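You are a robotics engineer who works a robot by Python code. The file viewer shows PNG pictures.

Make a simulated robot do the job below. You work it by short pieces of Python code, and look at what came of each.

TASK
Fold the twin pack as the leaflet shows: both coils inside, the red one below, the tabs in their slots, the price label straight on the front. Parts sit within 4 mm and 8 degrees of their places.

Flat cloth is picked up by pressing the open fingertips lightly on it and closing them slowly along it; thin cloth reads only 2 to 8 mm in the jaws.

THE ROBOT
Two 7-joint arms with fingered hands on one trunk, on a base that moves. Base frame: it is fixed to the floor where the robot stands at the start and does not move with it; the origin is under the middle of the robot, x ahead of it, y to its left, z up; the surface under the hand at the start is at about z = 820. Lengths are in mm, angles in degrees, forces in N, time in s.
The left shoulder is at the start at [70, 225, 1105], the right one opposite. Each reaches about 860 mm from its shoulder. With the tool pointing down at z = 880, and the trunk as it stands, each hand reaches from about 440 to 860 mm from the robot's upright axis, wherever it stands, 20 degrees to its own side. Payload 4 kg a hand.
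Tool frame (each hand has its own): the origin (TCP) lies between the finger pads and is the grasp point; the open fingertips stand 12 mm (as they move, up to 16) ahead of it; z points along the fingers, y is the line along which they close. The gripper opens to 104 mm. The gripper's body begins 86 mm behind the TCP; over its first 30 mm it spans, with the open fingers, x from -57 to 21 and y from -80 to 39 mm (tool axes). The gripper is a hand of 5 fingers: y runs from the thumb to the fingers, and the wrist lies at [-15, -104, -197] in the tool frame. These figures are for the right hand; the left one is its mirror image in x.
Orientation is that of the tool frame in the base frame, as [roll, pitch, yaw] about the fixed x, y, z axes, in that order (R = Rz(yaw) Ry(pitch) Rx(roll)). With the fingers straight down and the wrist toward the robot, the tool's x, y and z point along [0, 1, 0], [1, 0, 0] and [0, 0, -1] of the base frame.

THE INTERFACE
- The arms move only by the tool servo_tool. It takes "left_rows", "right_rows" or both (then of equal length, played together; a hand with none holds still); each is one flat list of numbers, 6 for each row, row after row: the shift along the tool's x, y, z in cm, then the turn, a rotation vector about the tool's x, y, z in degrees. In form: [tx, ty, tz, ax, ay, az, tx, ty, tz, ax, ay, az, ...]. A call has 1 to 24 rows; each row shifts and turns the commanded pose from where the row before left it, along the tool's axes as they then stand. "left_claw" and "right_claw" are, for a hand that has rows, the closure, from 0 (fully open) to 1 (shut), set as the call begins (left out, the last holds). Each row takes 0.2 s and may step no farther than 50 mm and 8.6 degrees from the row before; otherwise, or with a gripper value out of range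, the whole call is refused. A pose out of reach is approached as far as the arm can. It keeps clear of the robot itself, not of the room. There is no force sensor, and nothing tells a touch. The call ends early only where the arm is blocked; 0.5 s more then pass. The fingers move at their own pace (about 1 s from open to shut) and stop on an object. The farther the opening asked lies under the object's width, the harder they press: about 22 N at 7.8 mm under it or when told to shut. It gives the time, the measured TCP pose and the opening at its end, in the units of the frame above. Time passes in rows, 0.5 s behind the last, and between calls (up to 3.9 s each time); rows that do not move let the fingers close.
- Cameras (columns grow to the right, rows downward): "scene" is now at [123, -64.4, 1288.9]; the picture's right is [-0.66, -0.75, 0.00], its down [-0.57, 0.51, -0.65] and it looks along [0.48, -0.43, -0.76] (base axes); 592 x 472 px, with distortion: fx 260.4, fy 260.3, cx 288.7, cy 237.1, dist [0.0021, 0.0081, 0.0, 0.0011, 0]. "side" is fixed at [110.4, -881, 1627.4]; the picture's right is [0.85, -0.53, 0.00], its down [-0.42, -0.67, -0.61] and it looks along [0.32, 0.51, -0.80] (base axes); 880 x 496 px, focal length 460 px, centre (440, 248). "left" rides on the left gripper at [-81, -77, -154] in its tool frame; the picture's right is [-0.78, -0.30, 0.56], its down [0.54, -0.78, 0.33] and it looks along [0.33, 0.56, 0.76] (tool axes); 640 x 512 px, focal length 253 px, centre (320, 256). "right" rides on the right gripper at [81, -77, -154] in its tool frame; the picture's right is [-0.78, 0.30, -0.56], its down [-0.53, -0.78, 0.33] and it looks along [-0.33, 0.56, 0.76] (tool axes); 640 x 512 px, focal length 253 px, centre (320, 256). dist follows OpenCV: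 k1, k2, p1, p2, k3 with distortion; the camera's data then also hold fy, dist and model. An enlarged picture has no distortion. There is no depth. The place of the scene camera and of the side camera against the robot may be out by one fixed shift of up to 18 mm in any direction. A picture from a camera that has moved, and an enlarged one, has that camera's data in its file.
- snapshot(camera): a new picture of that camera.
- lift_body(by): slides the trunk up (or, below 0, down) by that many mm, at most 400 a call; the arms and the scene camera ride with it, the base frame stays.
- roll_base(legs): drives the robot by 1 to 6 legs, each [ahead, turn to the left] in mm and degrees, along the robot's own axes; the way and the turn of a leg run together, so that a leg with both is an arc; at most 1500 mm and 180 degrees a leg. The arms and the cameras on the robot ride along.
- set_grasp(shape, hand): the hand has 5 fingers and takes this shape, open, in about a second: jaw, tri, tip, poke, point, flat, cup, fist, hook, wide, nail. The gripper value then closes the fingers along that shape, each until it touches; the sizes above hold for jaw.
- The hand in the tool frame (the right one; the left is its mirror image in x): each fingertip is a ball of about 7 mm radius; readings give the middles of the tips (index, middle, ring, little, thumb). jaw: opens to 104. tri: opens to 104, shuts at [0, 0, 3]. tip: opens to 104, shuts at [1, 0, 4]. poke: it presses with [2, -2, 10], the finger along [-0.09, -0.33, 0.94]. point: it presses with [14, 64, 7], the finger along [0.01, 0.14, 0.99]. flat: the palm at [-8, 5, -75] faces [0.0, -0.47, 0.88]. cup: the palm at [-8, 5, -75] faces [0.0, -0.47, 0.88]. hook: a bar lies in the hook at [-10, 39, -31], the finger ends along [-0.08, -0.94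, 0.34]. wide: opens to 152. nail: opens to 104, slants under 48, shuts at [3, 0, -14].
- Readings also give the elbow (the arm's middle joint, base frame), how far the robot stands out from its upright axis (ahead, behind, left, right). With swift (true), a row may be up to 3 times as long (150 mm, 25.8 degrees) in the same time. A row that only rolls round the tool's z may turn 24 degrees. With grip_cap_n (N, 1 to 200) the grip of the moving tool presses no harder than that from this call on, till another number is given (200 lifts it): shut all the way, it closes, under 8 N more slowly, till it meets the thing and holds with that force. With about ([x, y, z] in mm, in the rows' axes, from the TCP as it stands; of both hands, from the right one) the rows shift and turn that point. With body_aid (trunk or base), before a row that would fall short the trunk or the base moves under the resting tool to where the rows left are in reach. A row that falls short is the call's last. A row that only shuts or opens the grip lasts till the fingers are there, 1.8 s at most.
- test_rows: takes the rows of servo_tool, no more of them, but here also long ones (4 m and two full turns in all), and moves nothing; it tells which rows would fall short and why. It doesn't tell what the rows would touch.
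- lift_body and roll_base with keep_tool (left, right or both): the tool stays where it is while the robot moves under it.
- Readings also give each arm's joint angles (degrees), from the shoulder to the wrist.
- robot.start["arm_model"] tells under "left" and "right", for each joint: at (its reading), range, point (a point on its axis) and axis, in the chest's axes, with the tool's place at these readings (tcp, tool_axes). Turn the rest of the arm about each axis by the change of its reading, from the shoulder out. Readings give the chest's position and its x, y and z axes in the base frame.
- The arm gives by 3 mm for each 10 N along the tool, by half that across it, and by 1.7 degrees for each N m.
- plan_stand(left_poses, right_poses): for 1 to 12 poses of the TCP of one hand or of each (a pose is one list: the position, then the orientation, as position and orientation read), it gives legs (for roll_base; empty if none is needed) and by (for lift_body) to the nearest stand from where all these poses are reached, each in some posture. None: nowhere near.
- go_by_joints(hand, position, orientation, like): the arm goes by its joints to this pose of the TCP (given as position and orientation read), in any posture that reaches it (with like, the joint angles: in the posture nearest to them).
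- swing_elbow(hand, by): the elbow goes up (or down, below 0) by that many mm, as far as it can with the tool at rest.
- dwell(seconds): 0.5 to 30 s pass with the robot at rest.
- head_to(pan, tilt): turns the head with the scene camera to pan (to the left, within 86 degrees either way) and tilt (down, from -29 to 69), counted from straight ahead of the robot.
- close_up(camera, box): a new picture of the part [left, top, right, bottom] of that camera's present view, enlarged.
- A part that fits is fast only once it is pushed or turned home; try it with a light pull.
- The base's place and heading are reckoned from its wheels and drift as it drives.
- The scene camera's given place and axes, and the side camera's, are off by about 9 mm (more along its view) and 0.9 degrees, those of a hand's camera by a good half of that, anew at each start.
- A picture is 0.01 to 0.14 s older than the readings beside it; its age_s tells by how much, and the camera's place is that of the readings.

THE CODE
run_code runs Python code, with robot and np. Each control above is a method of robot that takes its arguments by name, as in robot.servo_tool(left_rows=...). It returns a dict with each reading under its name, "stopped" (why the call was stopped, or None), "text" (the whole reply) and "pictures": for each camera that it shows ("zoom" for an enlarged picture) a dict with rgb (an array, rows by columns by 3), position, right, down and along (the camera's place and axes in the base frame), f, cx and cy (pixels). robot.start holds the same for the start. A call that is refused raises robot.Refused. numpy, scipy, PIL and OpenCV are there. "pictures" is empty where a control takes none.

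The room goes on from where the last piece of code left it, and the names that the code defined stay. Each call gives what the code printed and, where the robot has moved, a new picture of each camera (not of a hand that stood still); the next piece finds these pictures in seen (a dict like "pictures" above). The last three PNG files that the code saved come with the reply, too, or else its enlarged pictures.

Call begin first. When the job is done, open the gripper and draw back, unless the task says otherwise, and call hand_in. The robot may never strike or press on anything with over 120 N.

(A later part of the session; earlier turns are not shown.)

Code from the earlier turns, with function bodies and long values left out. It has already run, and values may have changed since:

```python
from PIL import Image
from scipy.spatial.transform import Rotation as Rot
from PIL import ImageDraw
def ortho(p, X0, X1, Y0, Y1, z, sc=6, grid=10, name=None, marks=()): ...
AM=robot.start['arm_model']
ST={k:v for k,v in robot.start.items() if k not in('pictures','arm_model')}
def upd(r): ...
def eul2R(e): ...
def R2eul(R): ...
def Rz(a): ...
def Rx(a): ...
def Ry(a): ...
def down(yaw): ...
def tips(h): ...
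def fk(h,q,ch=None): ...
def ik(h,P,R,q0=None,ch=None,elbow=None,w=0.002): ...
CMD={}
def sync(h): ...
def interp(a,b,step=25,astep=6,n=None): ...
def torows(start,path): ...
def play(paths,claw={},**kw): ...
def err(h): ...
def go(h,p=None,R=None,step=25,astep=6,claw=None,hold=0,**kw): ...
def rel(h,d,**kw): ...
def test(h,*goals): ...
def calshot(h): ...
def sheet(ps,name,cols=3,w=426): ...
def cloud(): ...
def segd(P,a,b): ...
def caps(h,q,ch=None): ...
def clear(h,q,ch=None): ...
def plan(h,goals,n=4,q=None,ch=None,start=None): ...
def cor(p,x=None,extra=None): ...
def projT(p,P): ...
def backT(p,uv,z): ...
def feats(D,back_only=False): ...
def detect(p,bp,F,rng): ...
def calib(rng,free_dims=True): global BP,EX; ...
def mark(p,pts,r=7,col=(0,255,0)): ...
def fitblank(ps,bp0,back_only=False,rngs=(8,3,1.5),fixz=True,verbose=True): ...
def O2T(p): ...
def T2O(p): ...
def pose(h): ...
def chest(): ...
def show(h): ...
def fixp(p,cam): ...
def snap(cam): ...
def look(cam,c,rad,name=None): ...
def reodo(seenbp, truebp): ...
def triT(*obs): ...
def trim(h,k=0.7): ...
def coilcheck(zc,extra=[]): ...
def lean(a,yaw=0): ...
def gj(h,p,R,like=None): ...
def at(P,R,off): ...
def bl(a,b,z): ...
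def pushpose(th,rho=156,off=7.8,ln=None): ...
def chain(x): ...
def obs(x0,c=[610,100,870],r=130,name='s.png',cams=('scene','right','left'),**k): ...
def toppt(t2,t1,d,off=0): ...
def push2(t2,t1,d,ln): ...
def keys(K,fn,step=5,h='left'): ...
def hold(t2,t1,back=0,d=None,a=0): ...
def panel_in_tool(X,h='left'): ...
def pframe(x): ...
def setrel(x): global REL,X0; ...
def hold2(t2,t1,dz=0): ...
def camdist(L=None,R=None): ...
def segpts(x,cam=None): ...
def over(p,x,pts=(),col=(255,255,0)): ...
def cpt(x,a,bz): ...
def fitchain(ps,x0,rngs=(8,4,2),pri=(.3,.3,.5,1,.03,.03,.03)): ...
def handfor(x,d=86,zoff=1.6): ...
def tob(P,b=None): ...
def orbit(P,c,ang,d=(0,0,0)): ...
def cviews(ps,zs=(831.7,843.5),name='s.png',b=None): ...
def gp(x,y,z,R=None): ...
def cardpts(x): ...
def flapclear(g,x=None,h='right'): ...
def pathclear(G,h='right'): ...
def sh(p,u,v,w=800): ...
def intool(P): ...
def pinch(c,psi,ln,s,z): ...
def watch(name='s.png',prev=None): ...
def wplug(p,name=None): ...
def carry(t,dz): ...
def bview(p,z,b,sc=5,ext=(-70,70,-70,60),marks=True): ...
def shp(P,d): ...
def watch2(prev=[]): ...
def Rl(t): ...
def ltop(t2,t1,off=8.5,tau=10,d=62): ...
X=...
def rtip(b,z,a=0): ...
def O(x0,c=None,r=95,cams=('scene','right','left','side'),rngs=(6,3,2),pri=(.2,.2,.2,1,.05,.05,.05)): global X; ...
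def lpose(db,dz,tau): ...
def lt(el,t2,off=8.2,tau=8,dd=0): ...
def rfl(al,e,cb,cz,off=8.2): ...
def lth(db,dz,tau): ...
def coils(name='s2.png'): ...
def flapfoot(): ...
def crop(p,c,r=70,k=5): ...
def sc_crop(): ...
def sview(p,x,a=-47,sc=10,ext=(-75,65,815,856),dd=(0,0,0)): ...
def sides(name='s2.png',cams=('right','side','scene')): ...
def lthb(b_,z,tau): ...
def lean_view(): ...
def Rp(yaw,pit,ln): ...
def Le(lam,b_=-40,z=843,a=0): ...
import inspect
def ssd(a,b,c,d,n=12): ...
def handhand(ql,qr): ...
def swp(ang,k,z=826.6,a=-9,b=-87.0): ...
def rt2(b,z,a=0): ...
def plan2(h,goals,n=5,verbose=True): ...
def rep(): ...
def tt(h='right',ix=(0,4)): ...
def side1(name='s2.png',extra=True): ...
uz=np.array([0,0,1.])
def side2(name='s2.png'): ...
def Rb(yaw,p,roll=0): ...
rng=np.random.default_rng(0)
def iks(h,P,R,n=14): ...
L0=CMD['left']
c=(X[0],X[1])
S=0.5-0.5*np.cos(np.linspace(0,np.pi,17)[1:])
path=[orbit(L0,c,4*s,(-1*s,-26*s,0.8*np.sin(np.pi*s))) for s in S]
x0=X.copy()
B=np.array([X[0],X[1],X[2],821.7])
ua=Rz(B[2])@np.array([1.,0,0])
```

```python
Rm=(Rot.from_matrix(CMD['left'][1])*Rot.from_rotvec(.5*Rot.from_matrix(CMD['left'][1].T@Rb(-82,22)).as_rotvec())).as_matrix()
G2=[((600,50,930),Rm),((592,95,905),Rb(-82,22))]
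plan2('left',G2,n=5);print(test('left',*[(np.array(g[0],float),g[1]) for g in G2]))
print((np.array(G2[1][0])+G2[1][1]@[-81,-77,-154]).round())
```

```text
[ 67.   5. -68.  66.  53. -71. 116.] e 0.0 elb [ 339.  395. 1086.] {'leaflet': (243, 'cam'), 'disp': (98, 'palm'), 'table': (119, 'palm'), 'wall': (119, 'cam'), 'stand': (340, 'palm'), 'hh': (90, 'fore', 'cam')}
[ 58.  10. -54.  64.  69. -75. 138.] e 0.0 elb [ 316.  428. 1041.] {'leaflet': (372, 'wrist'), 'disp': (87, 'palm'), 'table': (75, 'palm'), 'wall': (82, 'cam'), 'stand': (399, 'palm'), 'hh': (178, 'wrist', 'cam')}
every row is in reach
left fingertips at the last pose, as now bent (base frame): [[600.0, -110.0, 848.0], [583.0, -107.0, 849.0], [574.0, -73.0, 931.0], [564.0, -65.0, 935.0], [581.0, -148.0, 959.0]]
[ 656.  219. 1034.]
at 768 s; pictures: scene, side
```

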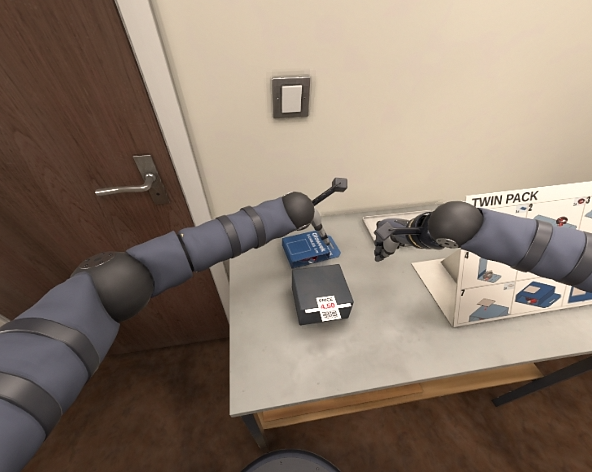

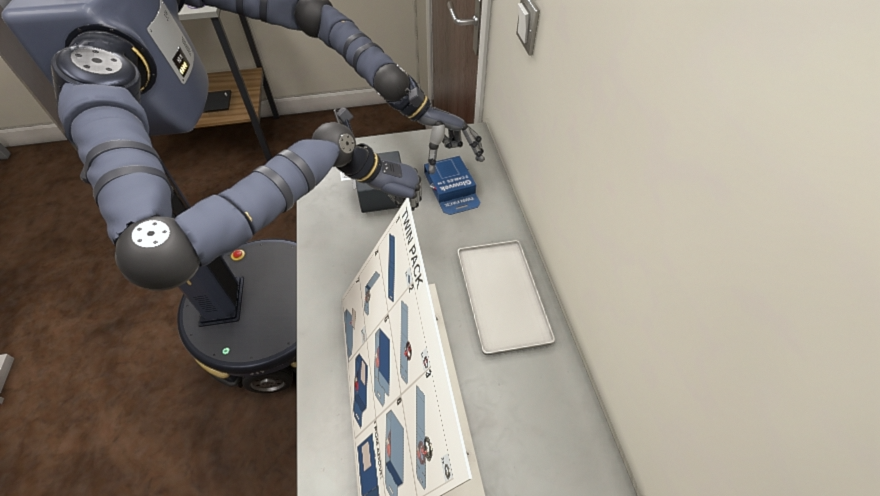

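```python
go('left',claw=0.8,hold=4,grip_cap_n=10)
go('left',*G2[0],step=15,astep=5)
go('left',*G2[1],step=15,astep=5)
show('left');print(clear('left',ST['left_joint angles']),tt('left',(0,1,2,3,4)))
O(X);print(X)
pl=look('left',bl(40,0,840),60);ps_=look('side',bl(0,0,840),80)
sheet([Image.fromarray(pl['rgb'].astype(np.uint8)),bview(pl,843.5,X,sc=6),bview(ps_,843.5,X,sc=6),Image.fromarray(look('scene',[590,130,900],90)['rgb'].astype(np.uint8))],'s2.png',2,800)
```

```text
left p [591.1  96.9 903. ] y [-0.058, 0.365, -0.929] z [0.136, -0.919, -0.37] w 19.4 elb [ 322.7  440.9 1050.9] q [ 59.9  12.1 -58.8  64.7  73.1 -72.1 139.8]
{'leaflet': (432, 'palm'), 'disp': (87, 'palm'), 'table': (73, 'palm'), 'wall': (82, 'cam'), 'stand': (424, 'palm')} [[-8.0, 18.1, 3.0], [9.2, 17.1, 3.6], [24.8, -7.1, -55.4], [36.6, -7.5, -62.3], [-0.1, -18.3, 3.8]]
chain [602.2, 25.8, 8.5, -0.0, 91.5, 88.8, 81.9, 0.4] n [118, 99, 76, 87] rms 0.67 cam [-0.0, -0.1, -0.9, -1.1, 0.5, -0.9, -0.6, 0.6, -1.0, 0.3, -0.2, -0.1]
c1 [ 52.5 849.8] c3 [-57.5 849.4] tab [-61.6 820. ] R [-155.7 -120.1  925. ] L [  7.5  75.9 885. ] [ -0.3  61.7 918.6]
[602.2  25.8   8.5  -0.   91.5  88.8  81.9   0.4]
at 782 s; pictures: scene, left, side, s.png, s2.png
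```

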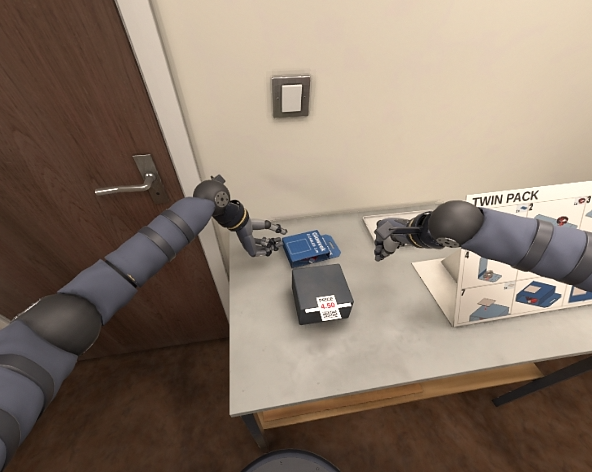

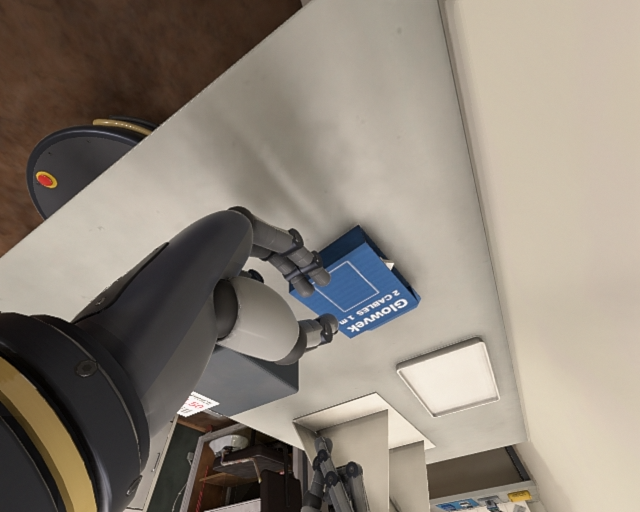

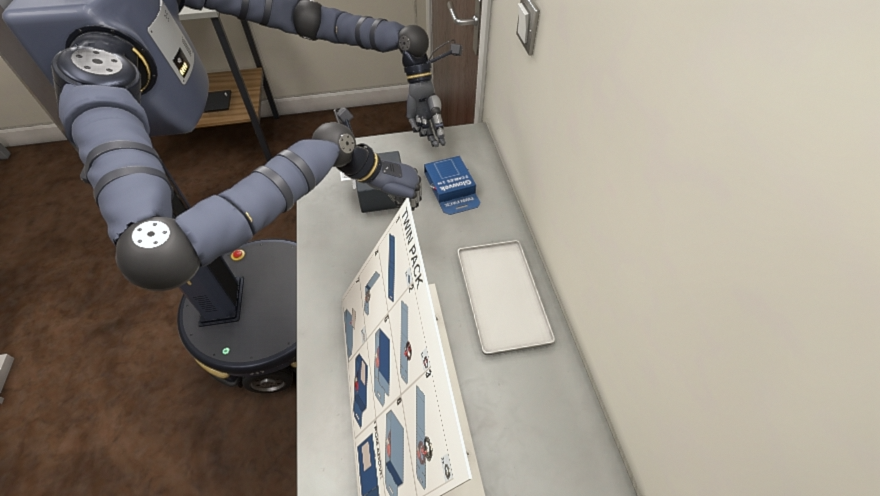

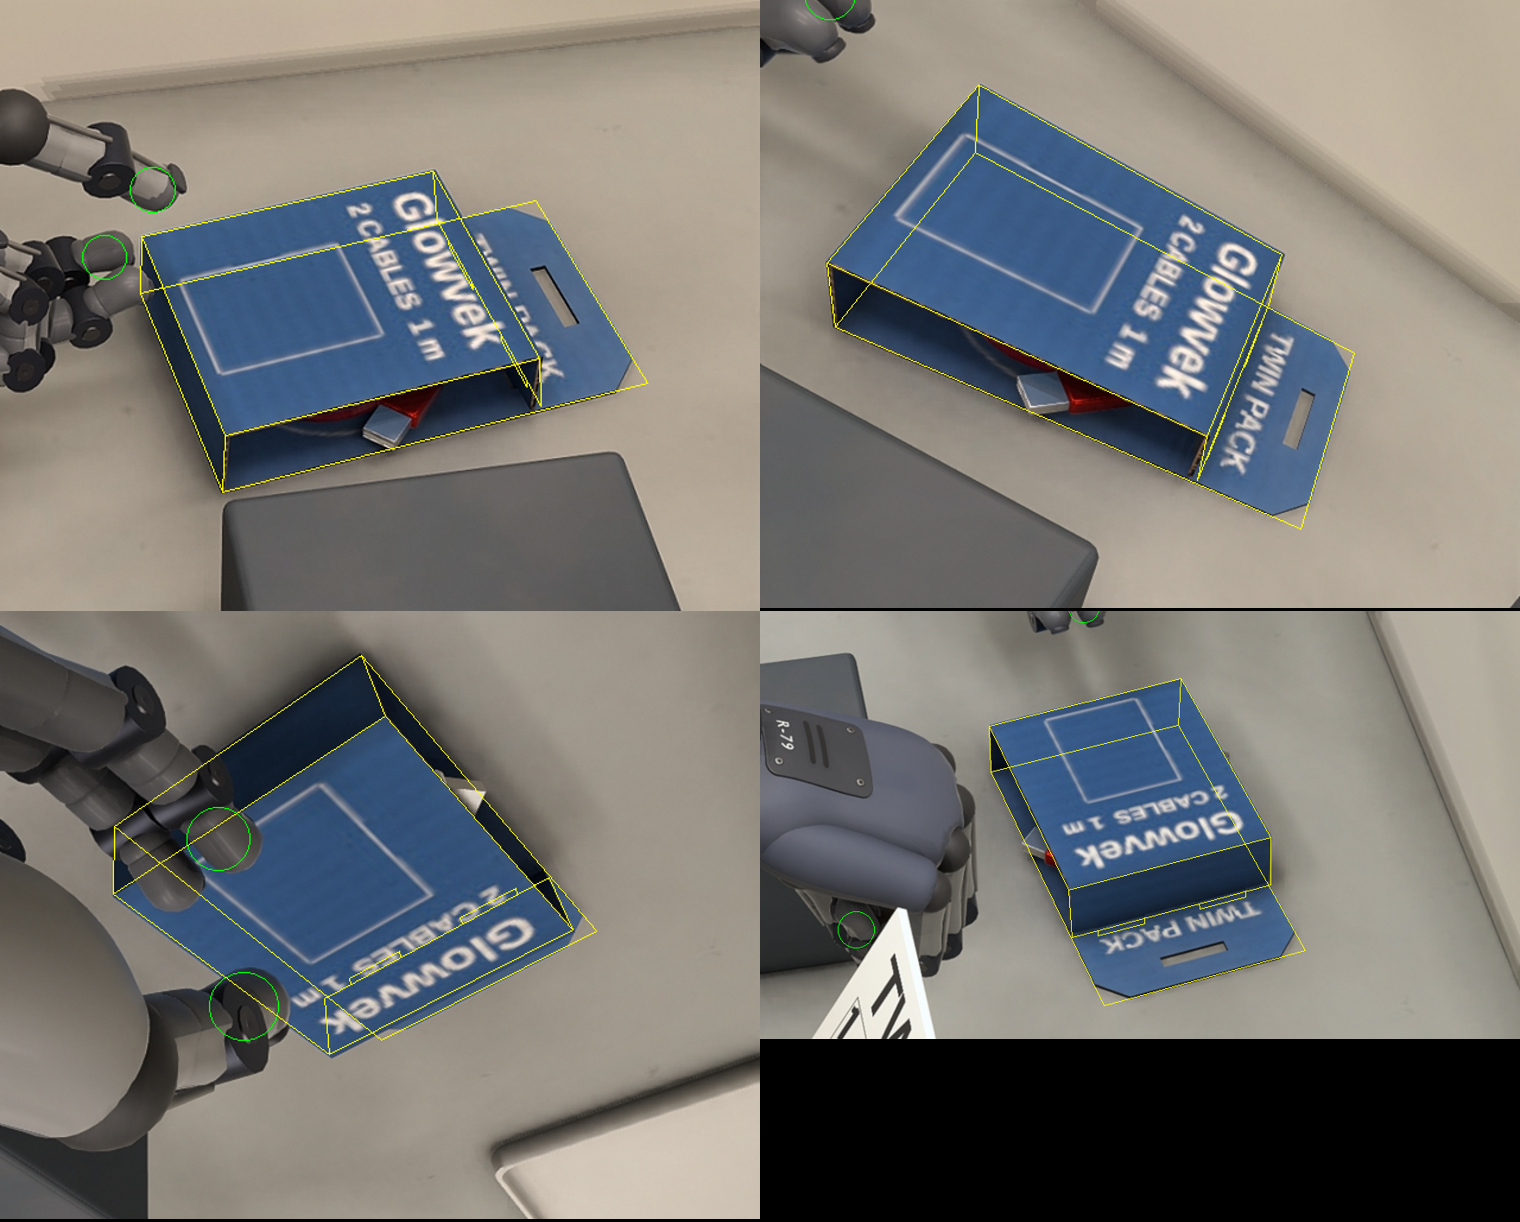

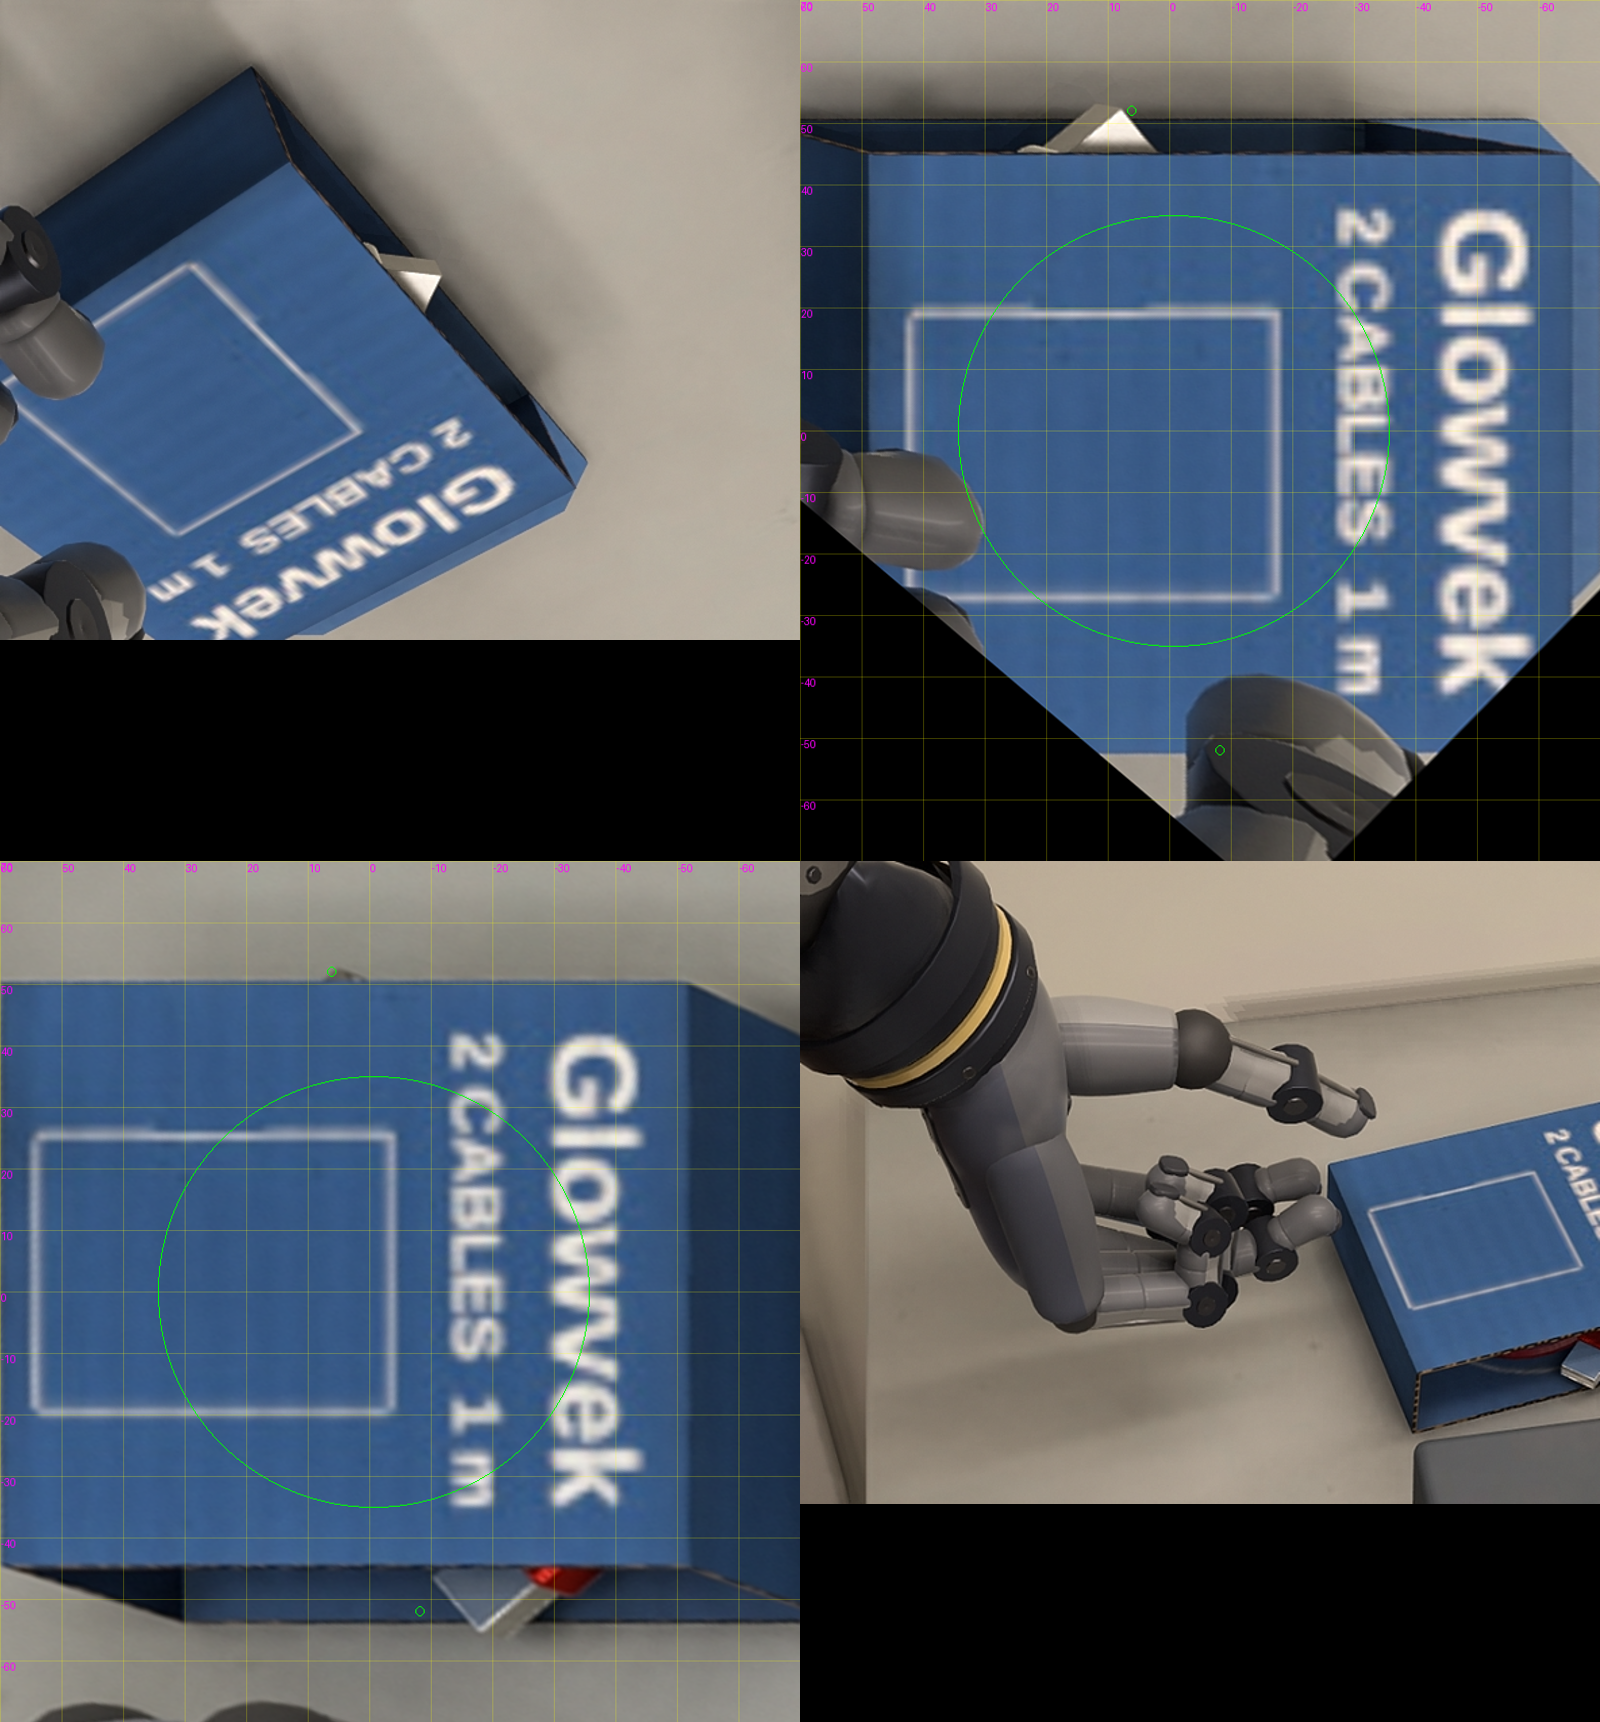

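```python
plan2('right',[((400,-105,925),lean(-5))],n=2)
c0,Rc=chest();print(c0,Rc.round(3))
for back in (0,100,180,260):
  for dz in (0,):
    ch=(c0+[-back,0,dz],Rc)
    for q0 in ([70,0,-100,80,-150,80,90],[85,10,-120,80,-130,80,90],[40,-5,-60,80,150,70,40],[50,0,-80,80,0,-80,-130]):
        q,e,pts=ik('left',np.array([352,20,896.]),Rb(0,0),np.array(q0,float),ch);print(back,np.round(q),round(e,1),pts[3].round())
```

```text
[ 60.  77. -76. 132.  44. -60.  66.] e 0.0 elb [ 100. -375. 1162.] {'leaflet': (87, 'palm'), 'disp': (108, 'palm'), 'table': (153, 'palm'), 'wall': (290, 'palm'), 'stand': (191, 'palm'), 'hh': (248, 'wrist', 'cam')}
[ -42.8  169.8 1204.8] [[ 1.  0.  0.]
 [-0.  1. -0.]
 [-0.  0.  1.]]
0 [  64.  -17. -112.   97. -162.  109.  119.] 0.0 [ 304.  271. 1062.]
0 [  72.  -21. -118.   97. -152.  105.  127.] 0.0 [ 313.  252. 1102.]
0 [ 10. -15. -74.  97. 135.  95.  64.] 0.0 [ 91. 291. 896.]
0 [  30.  -11.  -88.   97.  -25. -107.  -98.] 0.0 [190. 305. 928.]
100 [  68.  -12. -108.   87. -162.   95.  110.] 0.0 [ 222.  298. 1078.]
100 [  77.  -16. -116.   87. -151.   91.  120.] 0.0 [ 232.  279. 1124.]
100 [ 20. -16. -63.  87. 143.  86.  62.] 0.0 [ 43. 282. 914.]
100 [  38.  -10.  -80.   87.  -17.  -95. -101.] 0.0 [129. 311. 952.]
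180 [  68.  -11. -104.   75. -162.   83.  103.] 0.0 [ 146.  304. 1082.]
180 [  78.  -15. -116.   75. -150.   79.  113.] 0.0 [ 156.  286. 1133.]
180 [ 29. -18. -56.  75. 148.  78.  61.] 0.0 [  7. 271. 939.]
180 [  44.  -11.  -75.   75.  -12.  -84. -103.] 0.0 [ 76. 305. 979.]
260 [  69.  -14. -102.   57. -159.   69.   95.] 0.0 [  64.  288. 1090.]
260 [  78.  -17. -117.   57. -146.   65.  104.] 0.0 [  72.  273. 1133.]
260 [ 40. -21. -51.  57. 154.  68.  62.] 0.0 [-27. 256. 981.]
260 [  52.  -15.  -72.   57.   -7.  -72. -105.] 0.0 [  19.  284. 1014.]
at 782 s; pictures: none, as the robot has not moved
```

```python
go('right',(385,-125,930),Rz(25)@lean(0),step=15,astep=4)
show('right')
c=np.array([376,20,896.])
PL=[look('scene',c,45),look('right',c,50),look('side',c,45),look('left',c,45)]
sheet([Image.fromarray(p['rgb'].astype(np.uint8)) for p in PL],'s.png',2,850)
sheet([ortho(cor(p),335,415,-20,60,896,sc=9) for p in PL],'s2.png',2,720)
```

```text
right p [ 382.8 -124.6  929.7] y [0.906, 0.423, -0.0] z [0.002, -0.005, -1.0] w 0.0 elb [  63.2 -381.7 1181.1] q [ 61.5  83.6 -76.7 129.5  60.9 -46.7  28.3]
at 786 s; pictures: scene, right, side, s.png, s2.png
```

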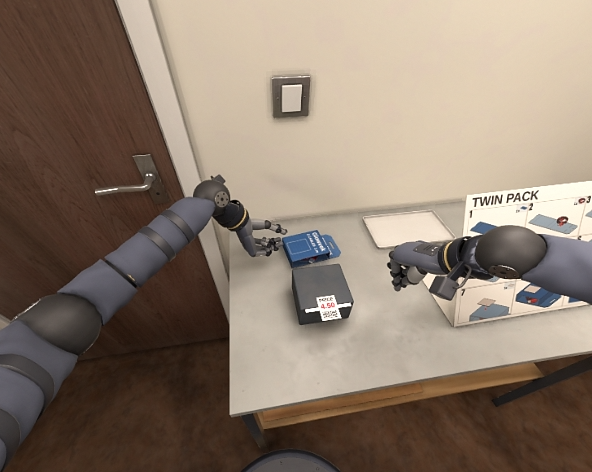

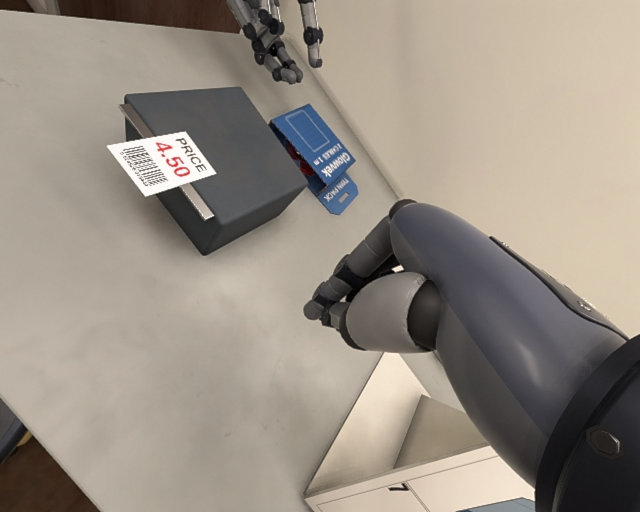

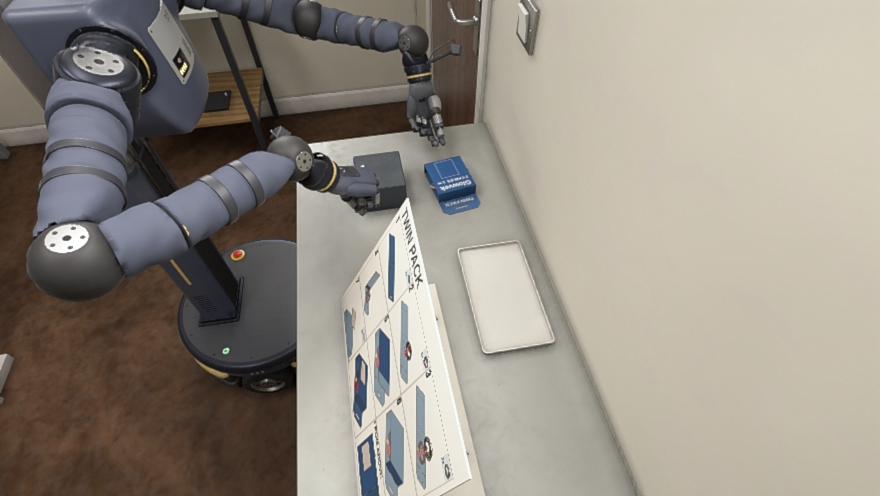

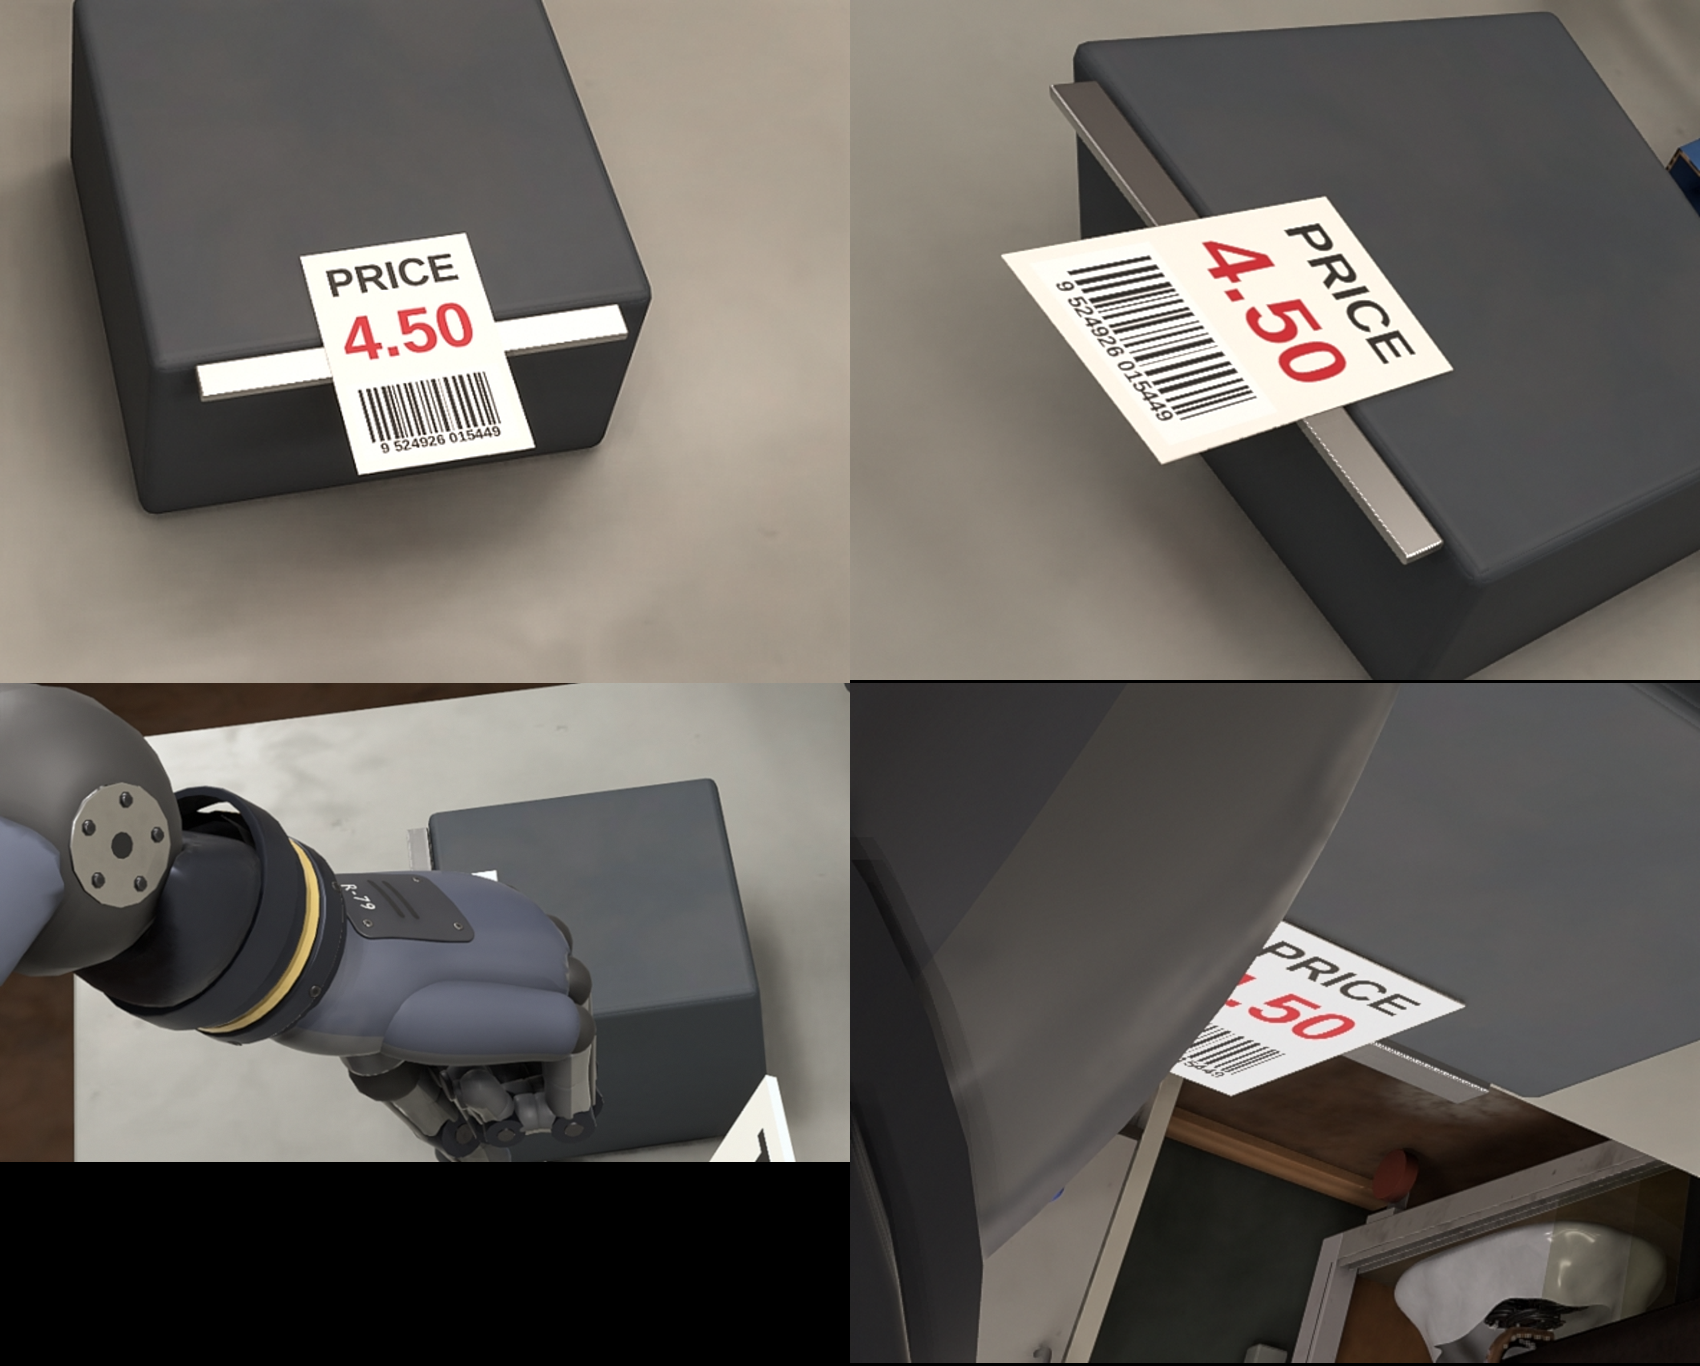

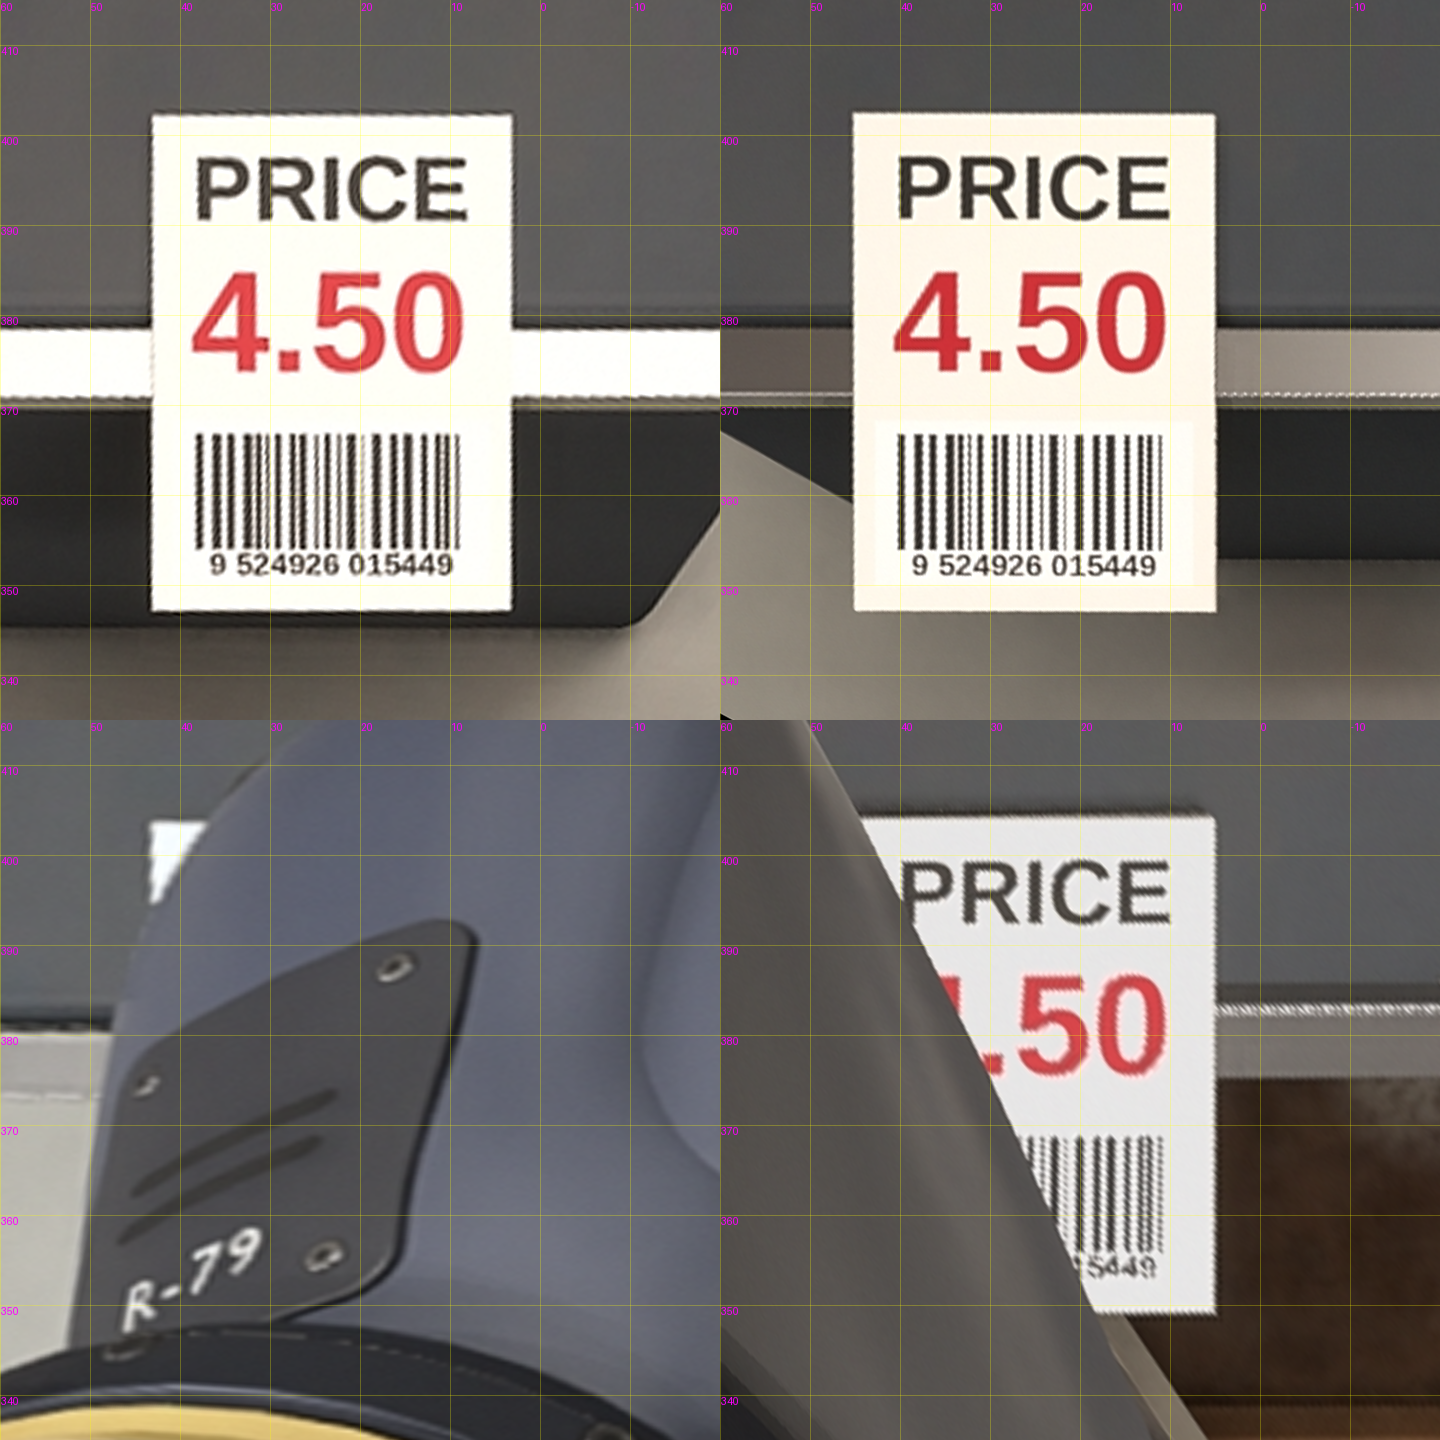

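```python
p=snap('side');q=cor(p)
im=Image.fromarray(p['rgb'].astype(np.uint8)).resize((1760,992));dr=ImageDraw.Draw(im)
for cx,col in ((-48,(0,255,0)),(-228,(255,0,0))):
    t=np.linspace(0,2*np.pi,60)
    for z in (0,):
        uv=projT(q,np.c_[cx+270*np.cos(t),172+270*np.sin(t),0*t+z])*2;dr.line([tuple(u) for u in uv],fill=col,width=2)
im.save('s.png')
print(backT(q,np.array([[5,375.],[10,390],[200,110],[275,170]]),0).round())
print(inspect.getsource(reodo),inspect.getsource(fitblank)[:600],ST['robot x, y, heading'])
```

```text
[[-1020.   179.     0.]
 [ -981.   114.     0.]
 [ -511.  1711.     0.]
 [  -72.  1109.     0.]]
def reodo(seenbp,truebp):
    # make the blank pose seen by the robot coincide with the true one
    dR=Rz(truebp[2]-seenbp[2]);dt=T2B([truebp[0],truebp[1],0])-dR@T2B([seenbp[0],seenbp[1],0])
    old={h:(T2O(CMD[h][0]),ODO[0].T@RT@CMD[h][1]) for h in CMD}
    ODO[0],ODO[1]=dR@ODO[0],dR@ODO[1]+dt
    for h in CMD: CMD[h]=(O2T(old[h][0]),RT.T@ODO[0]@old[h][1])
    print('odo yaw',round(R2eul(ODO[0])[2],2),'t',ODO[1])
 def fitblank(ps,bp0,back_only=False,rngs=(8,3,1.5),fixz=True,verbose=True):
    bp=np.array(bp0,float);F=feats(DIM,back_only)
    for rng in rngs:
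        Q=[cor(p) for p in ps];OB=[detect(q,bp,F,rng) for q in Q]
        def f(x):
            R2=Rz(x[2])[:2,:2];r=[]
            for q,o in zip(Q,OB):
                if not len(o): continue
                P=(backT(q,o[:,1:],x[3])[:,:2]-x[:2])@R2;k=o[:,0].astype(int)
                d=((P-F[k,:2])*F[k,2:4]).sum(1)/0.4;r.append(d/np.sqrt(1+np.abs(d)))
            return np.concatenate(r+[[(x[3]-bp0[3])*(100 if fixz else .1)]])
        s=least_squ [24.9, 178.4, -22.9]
at 788 s; pictures: s.png
```

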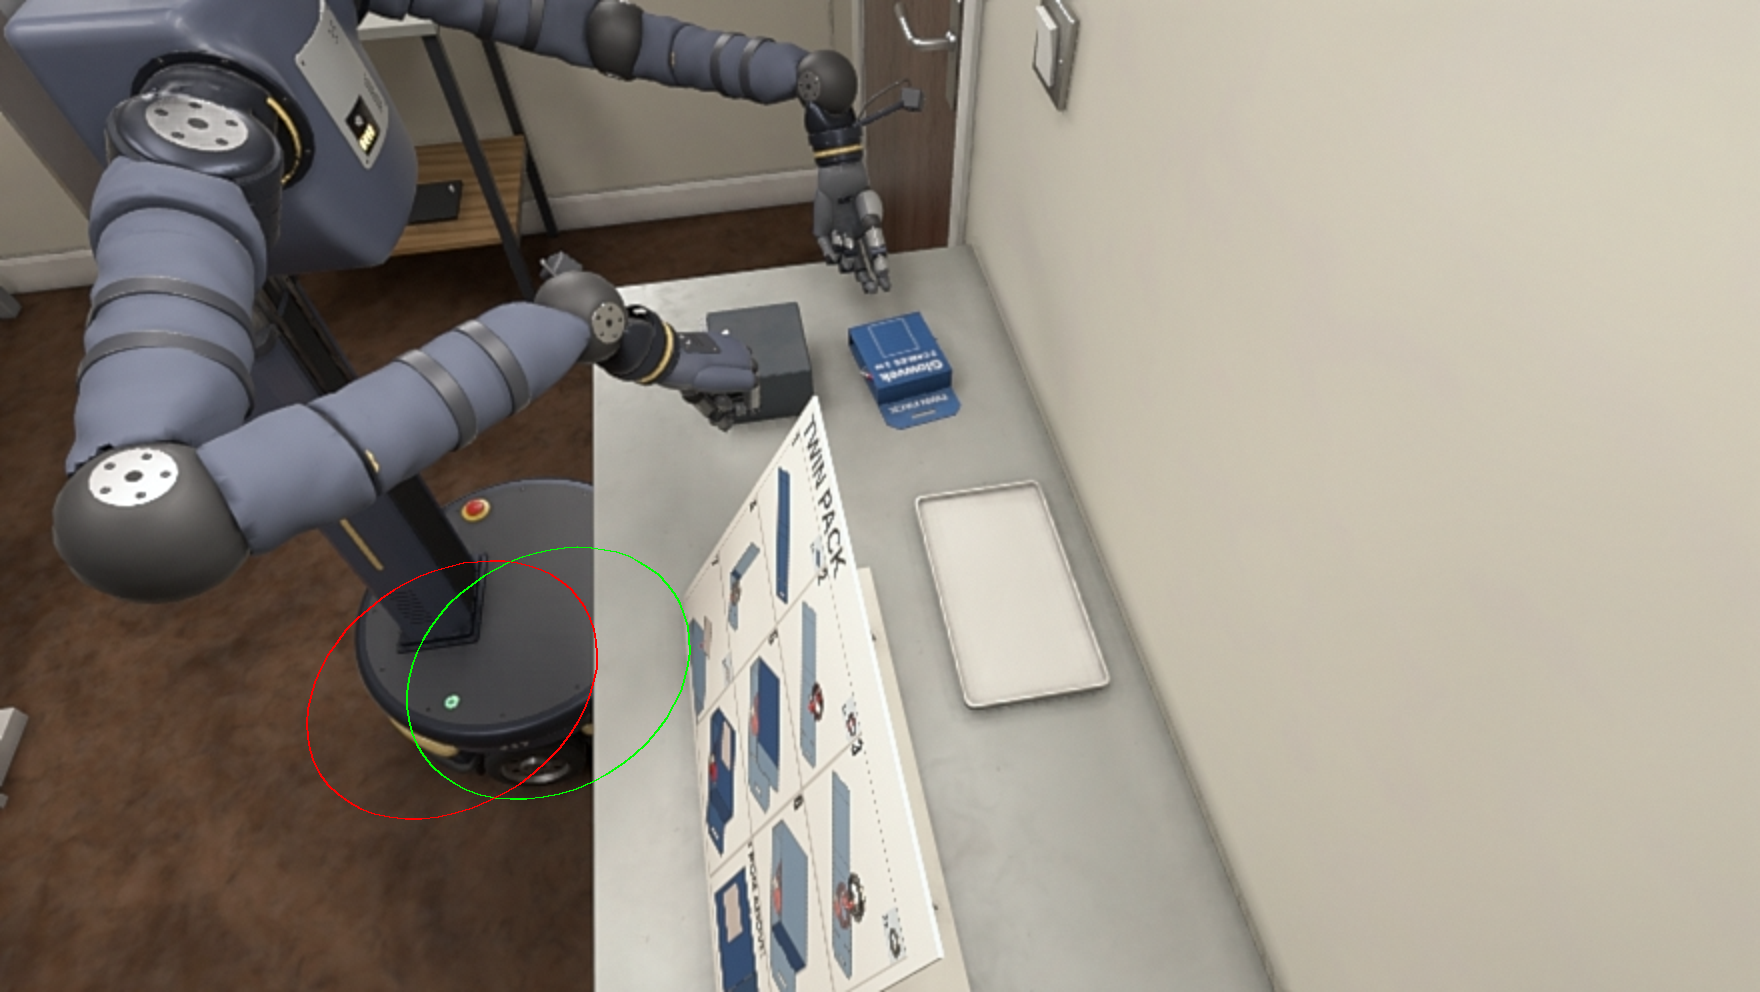

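```python
go('left',(590,110,1000),step=20)
LBL0=np.array([375.5,23.8,896.7])
r=upd(robot.roll_base(legs=[[-180,0]]));print(r.get('stopped'),ST['robot x, y, heading'])
sync('left');sync('right');show('left');show('right');print(chest()[0])
plan2('right',[((285,-160,935),Rz(25)@lean(0))],n=2)
go('right',(285,-160,935),Rz(25)@lean(0),step=20)
c=LBL0
PL=[look('scene',c,45),look('right',c,50),look('side',c,45),look('left',c,45)]
sheet([ortho(cor(p),335,415,-20,60,896.7,sc=9) for p in PL],'s2.png',2,720)
```

```text
None [-148.7, 254.1, -22.5]
left p [399.  119.  999.9] y [-0.056, 0.364, -0.93] z [0.137, -0.92, -0.368] w 19.4 elb [ 143.9  462.  1083.2] q [ 66.1  15.  -54.6  72.3  75.8 -81.8 145.9]
right p [ 196.  -117.4  929.6] y [0.907, 0.421, -0.0] z [0.002, -0.005, -1.0] w 0.0 elb [-121.  -379.4 1183. ] q [ 61.6  83.5 -76.6 129.4  61.  -46.8  28.3]
[-233.2  174.  1204.6]
[ 66.  75. -75. 109.  75. -48.  10.] e 0.0 elb [ -74. -367. 1166.] {'leaflet': (113, 'palm'), 'disp': (161, 'palm'), 'table': (162, 'palm'), 'wall': (434, 'palm'), 'stand': (186, 'palm'), 'hh': (291, 'palm', 'palm')}
at 796 s; pictures: scene, right, left, side, s2.png
```

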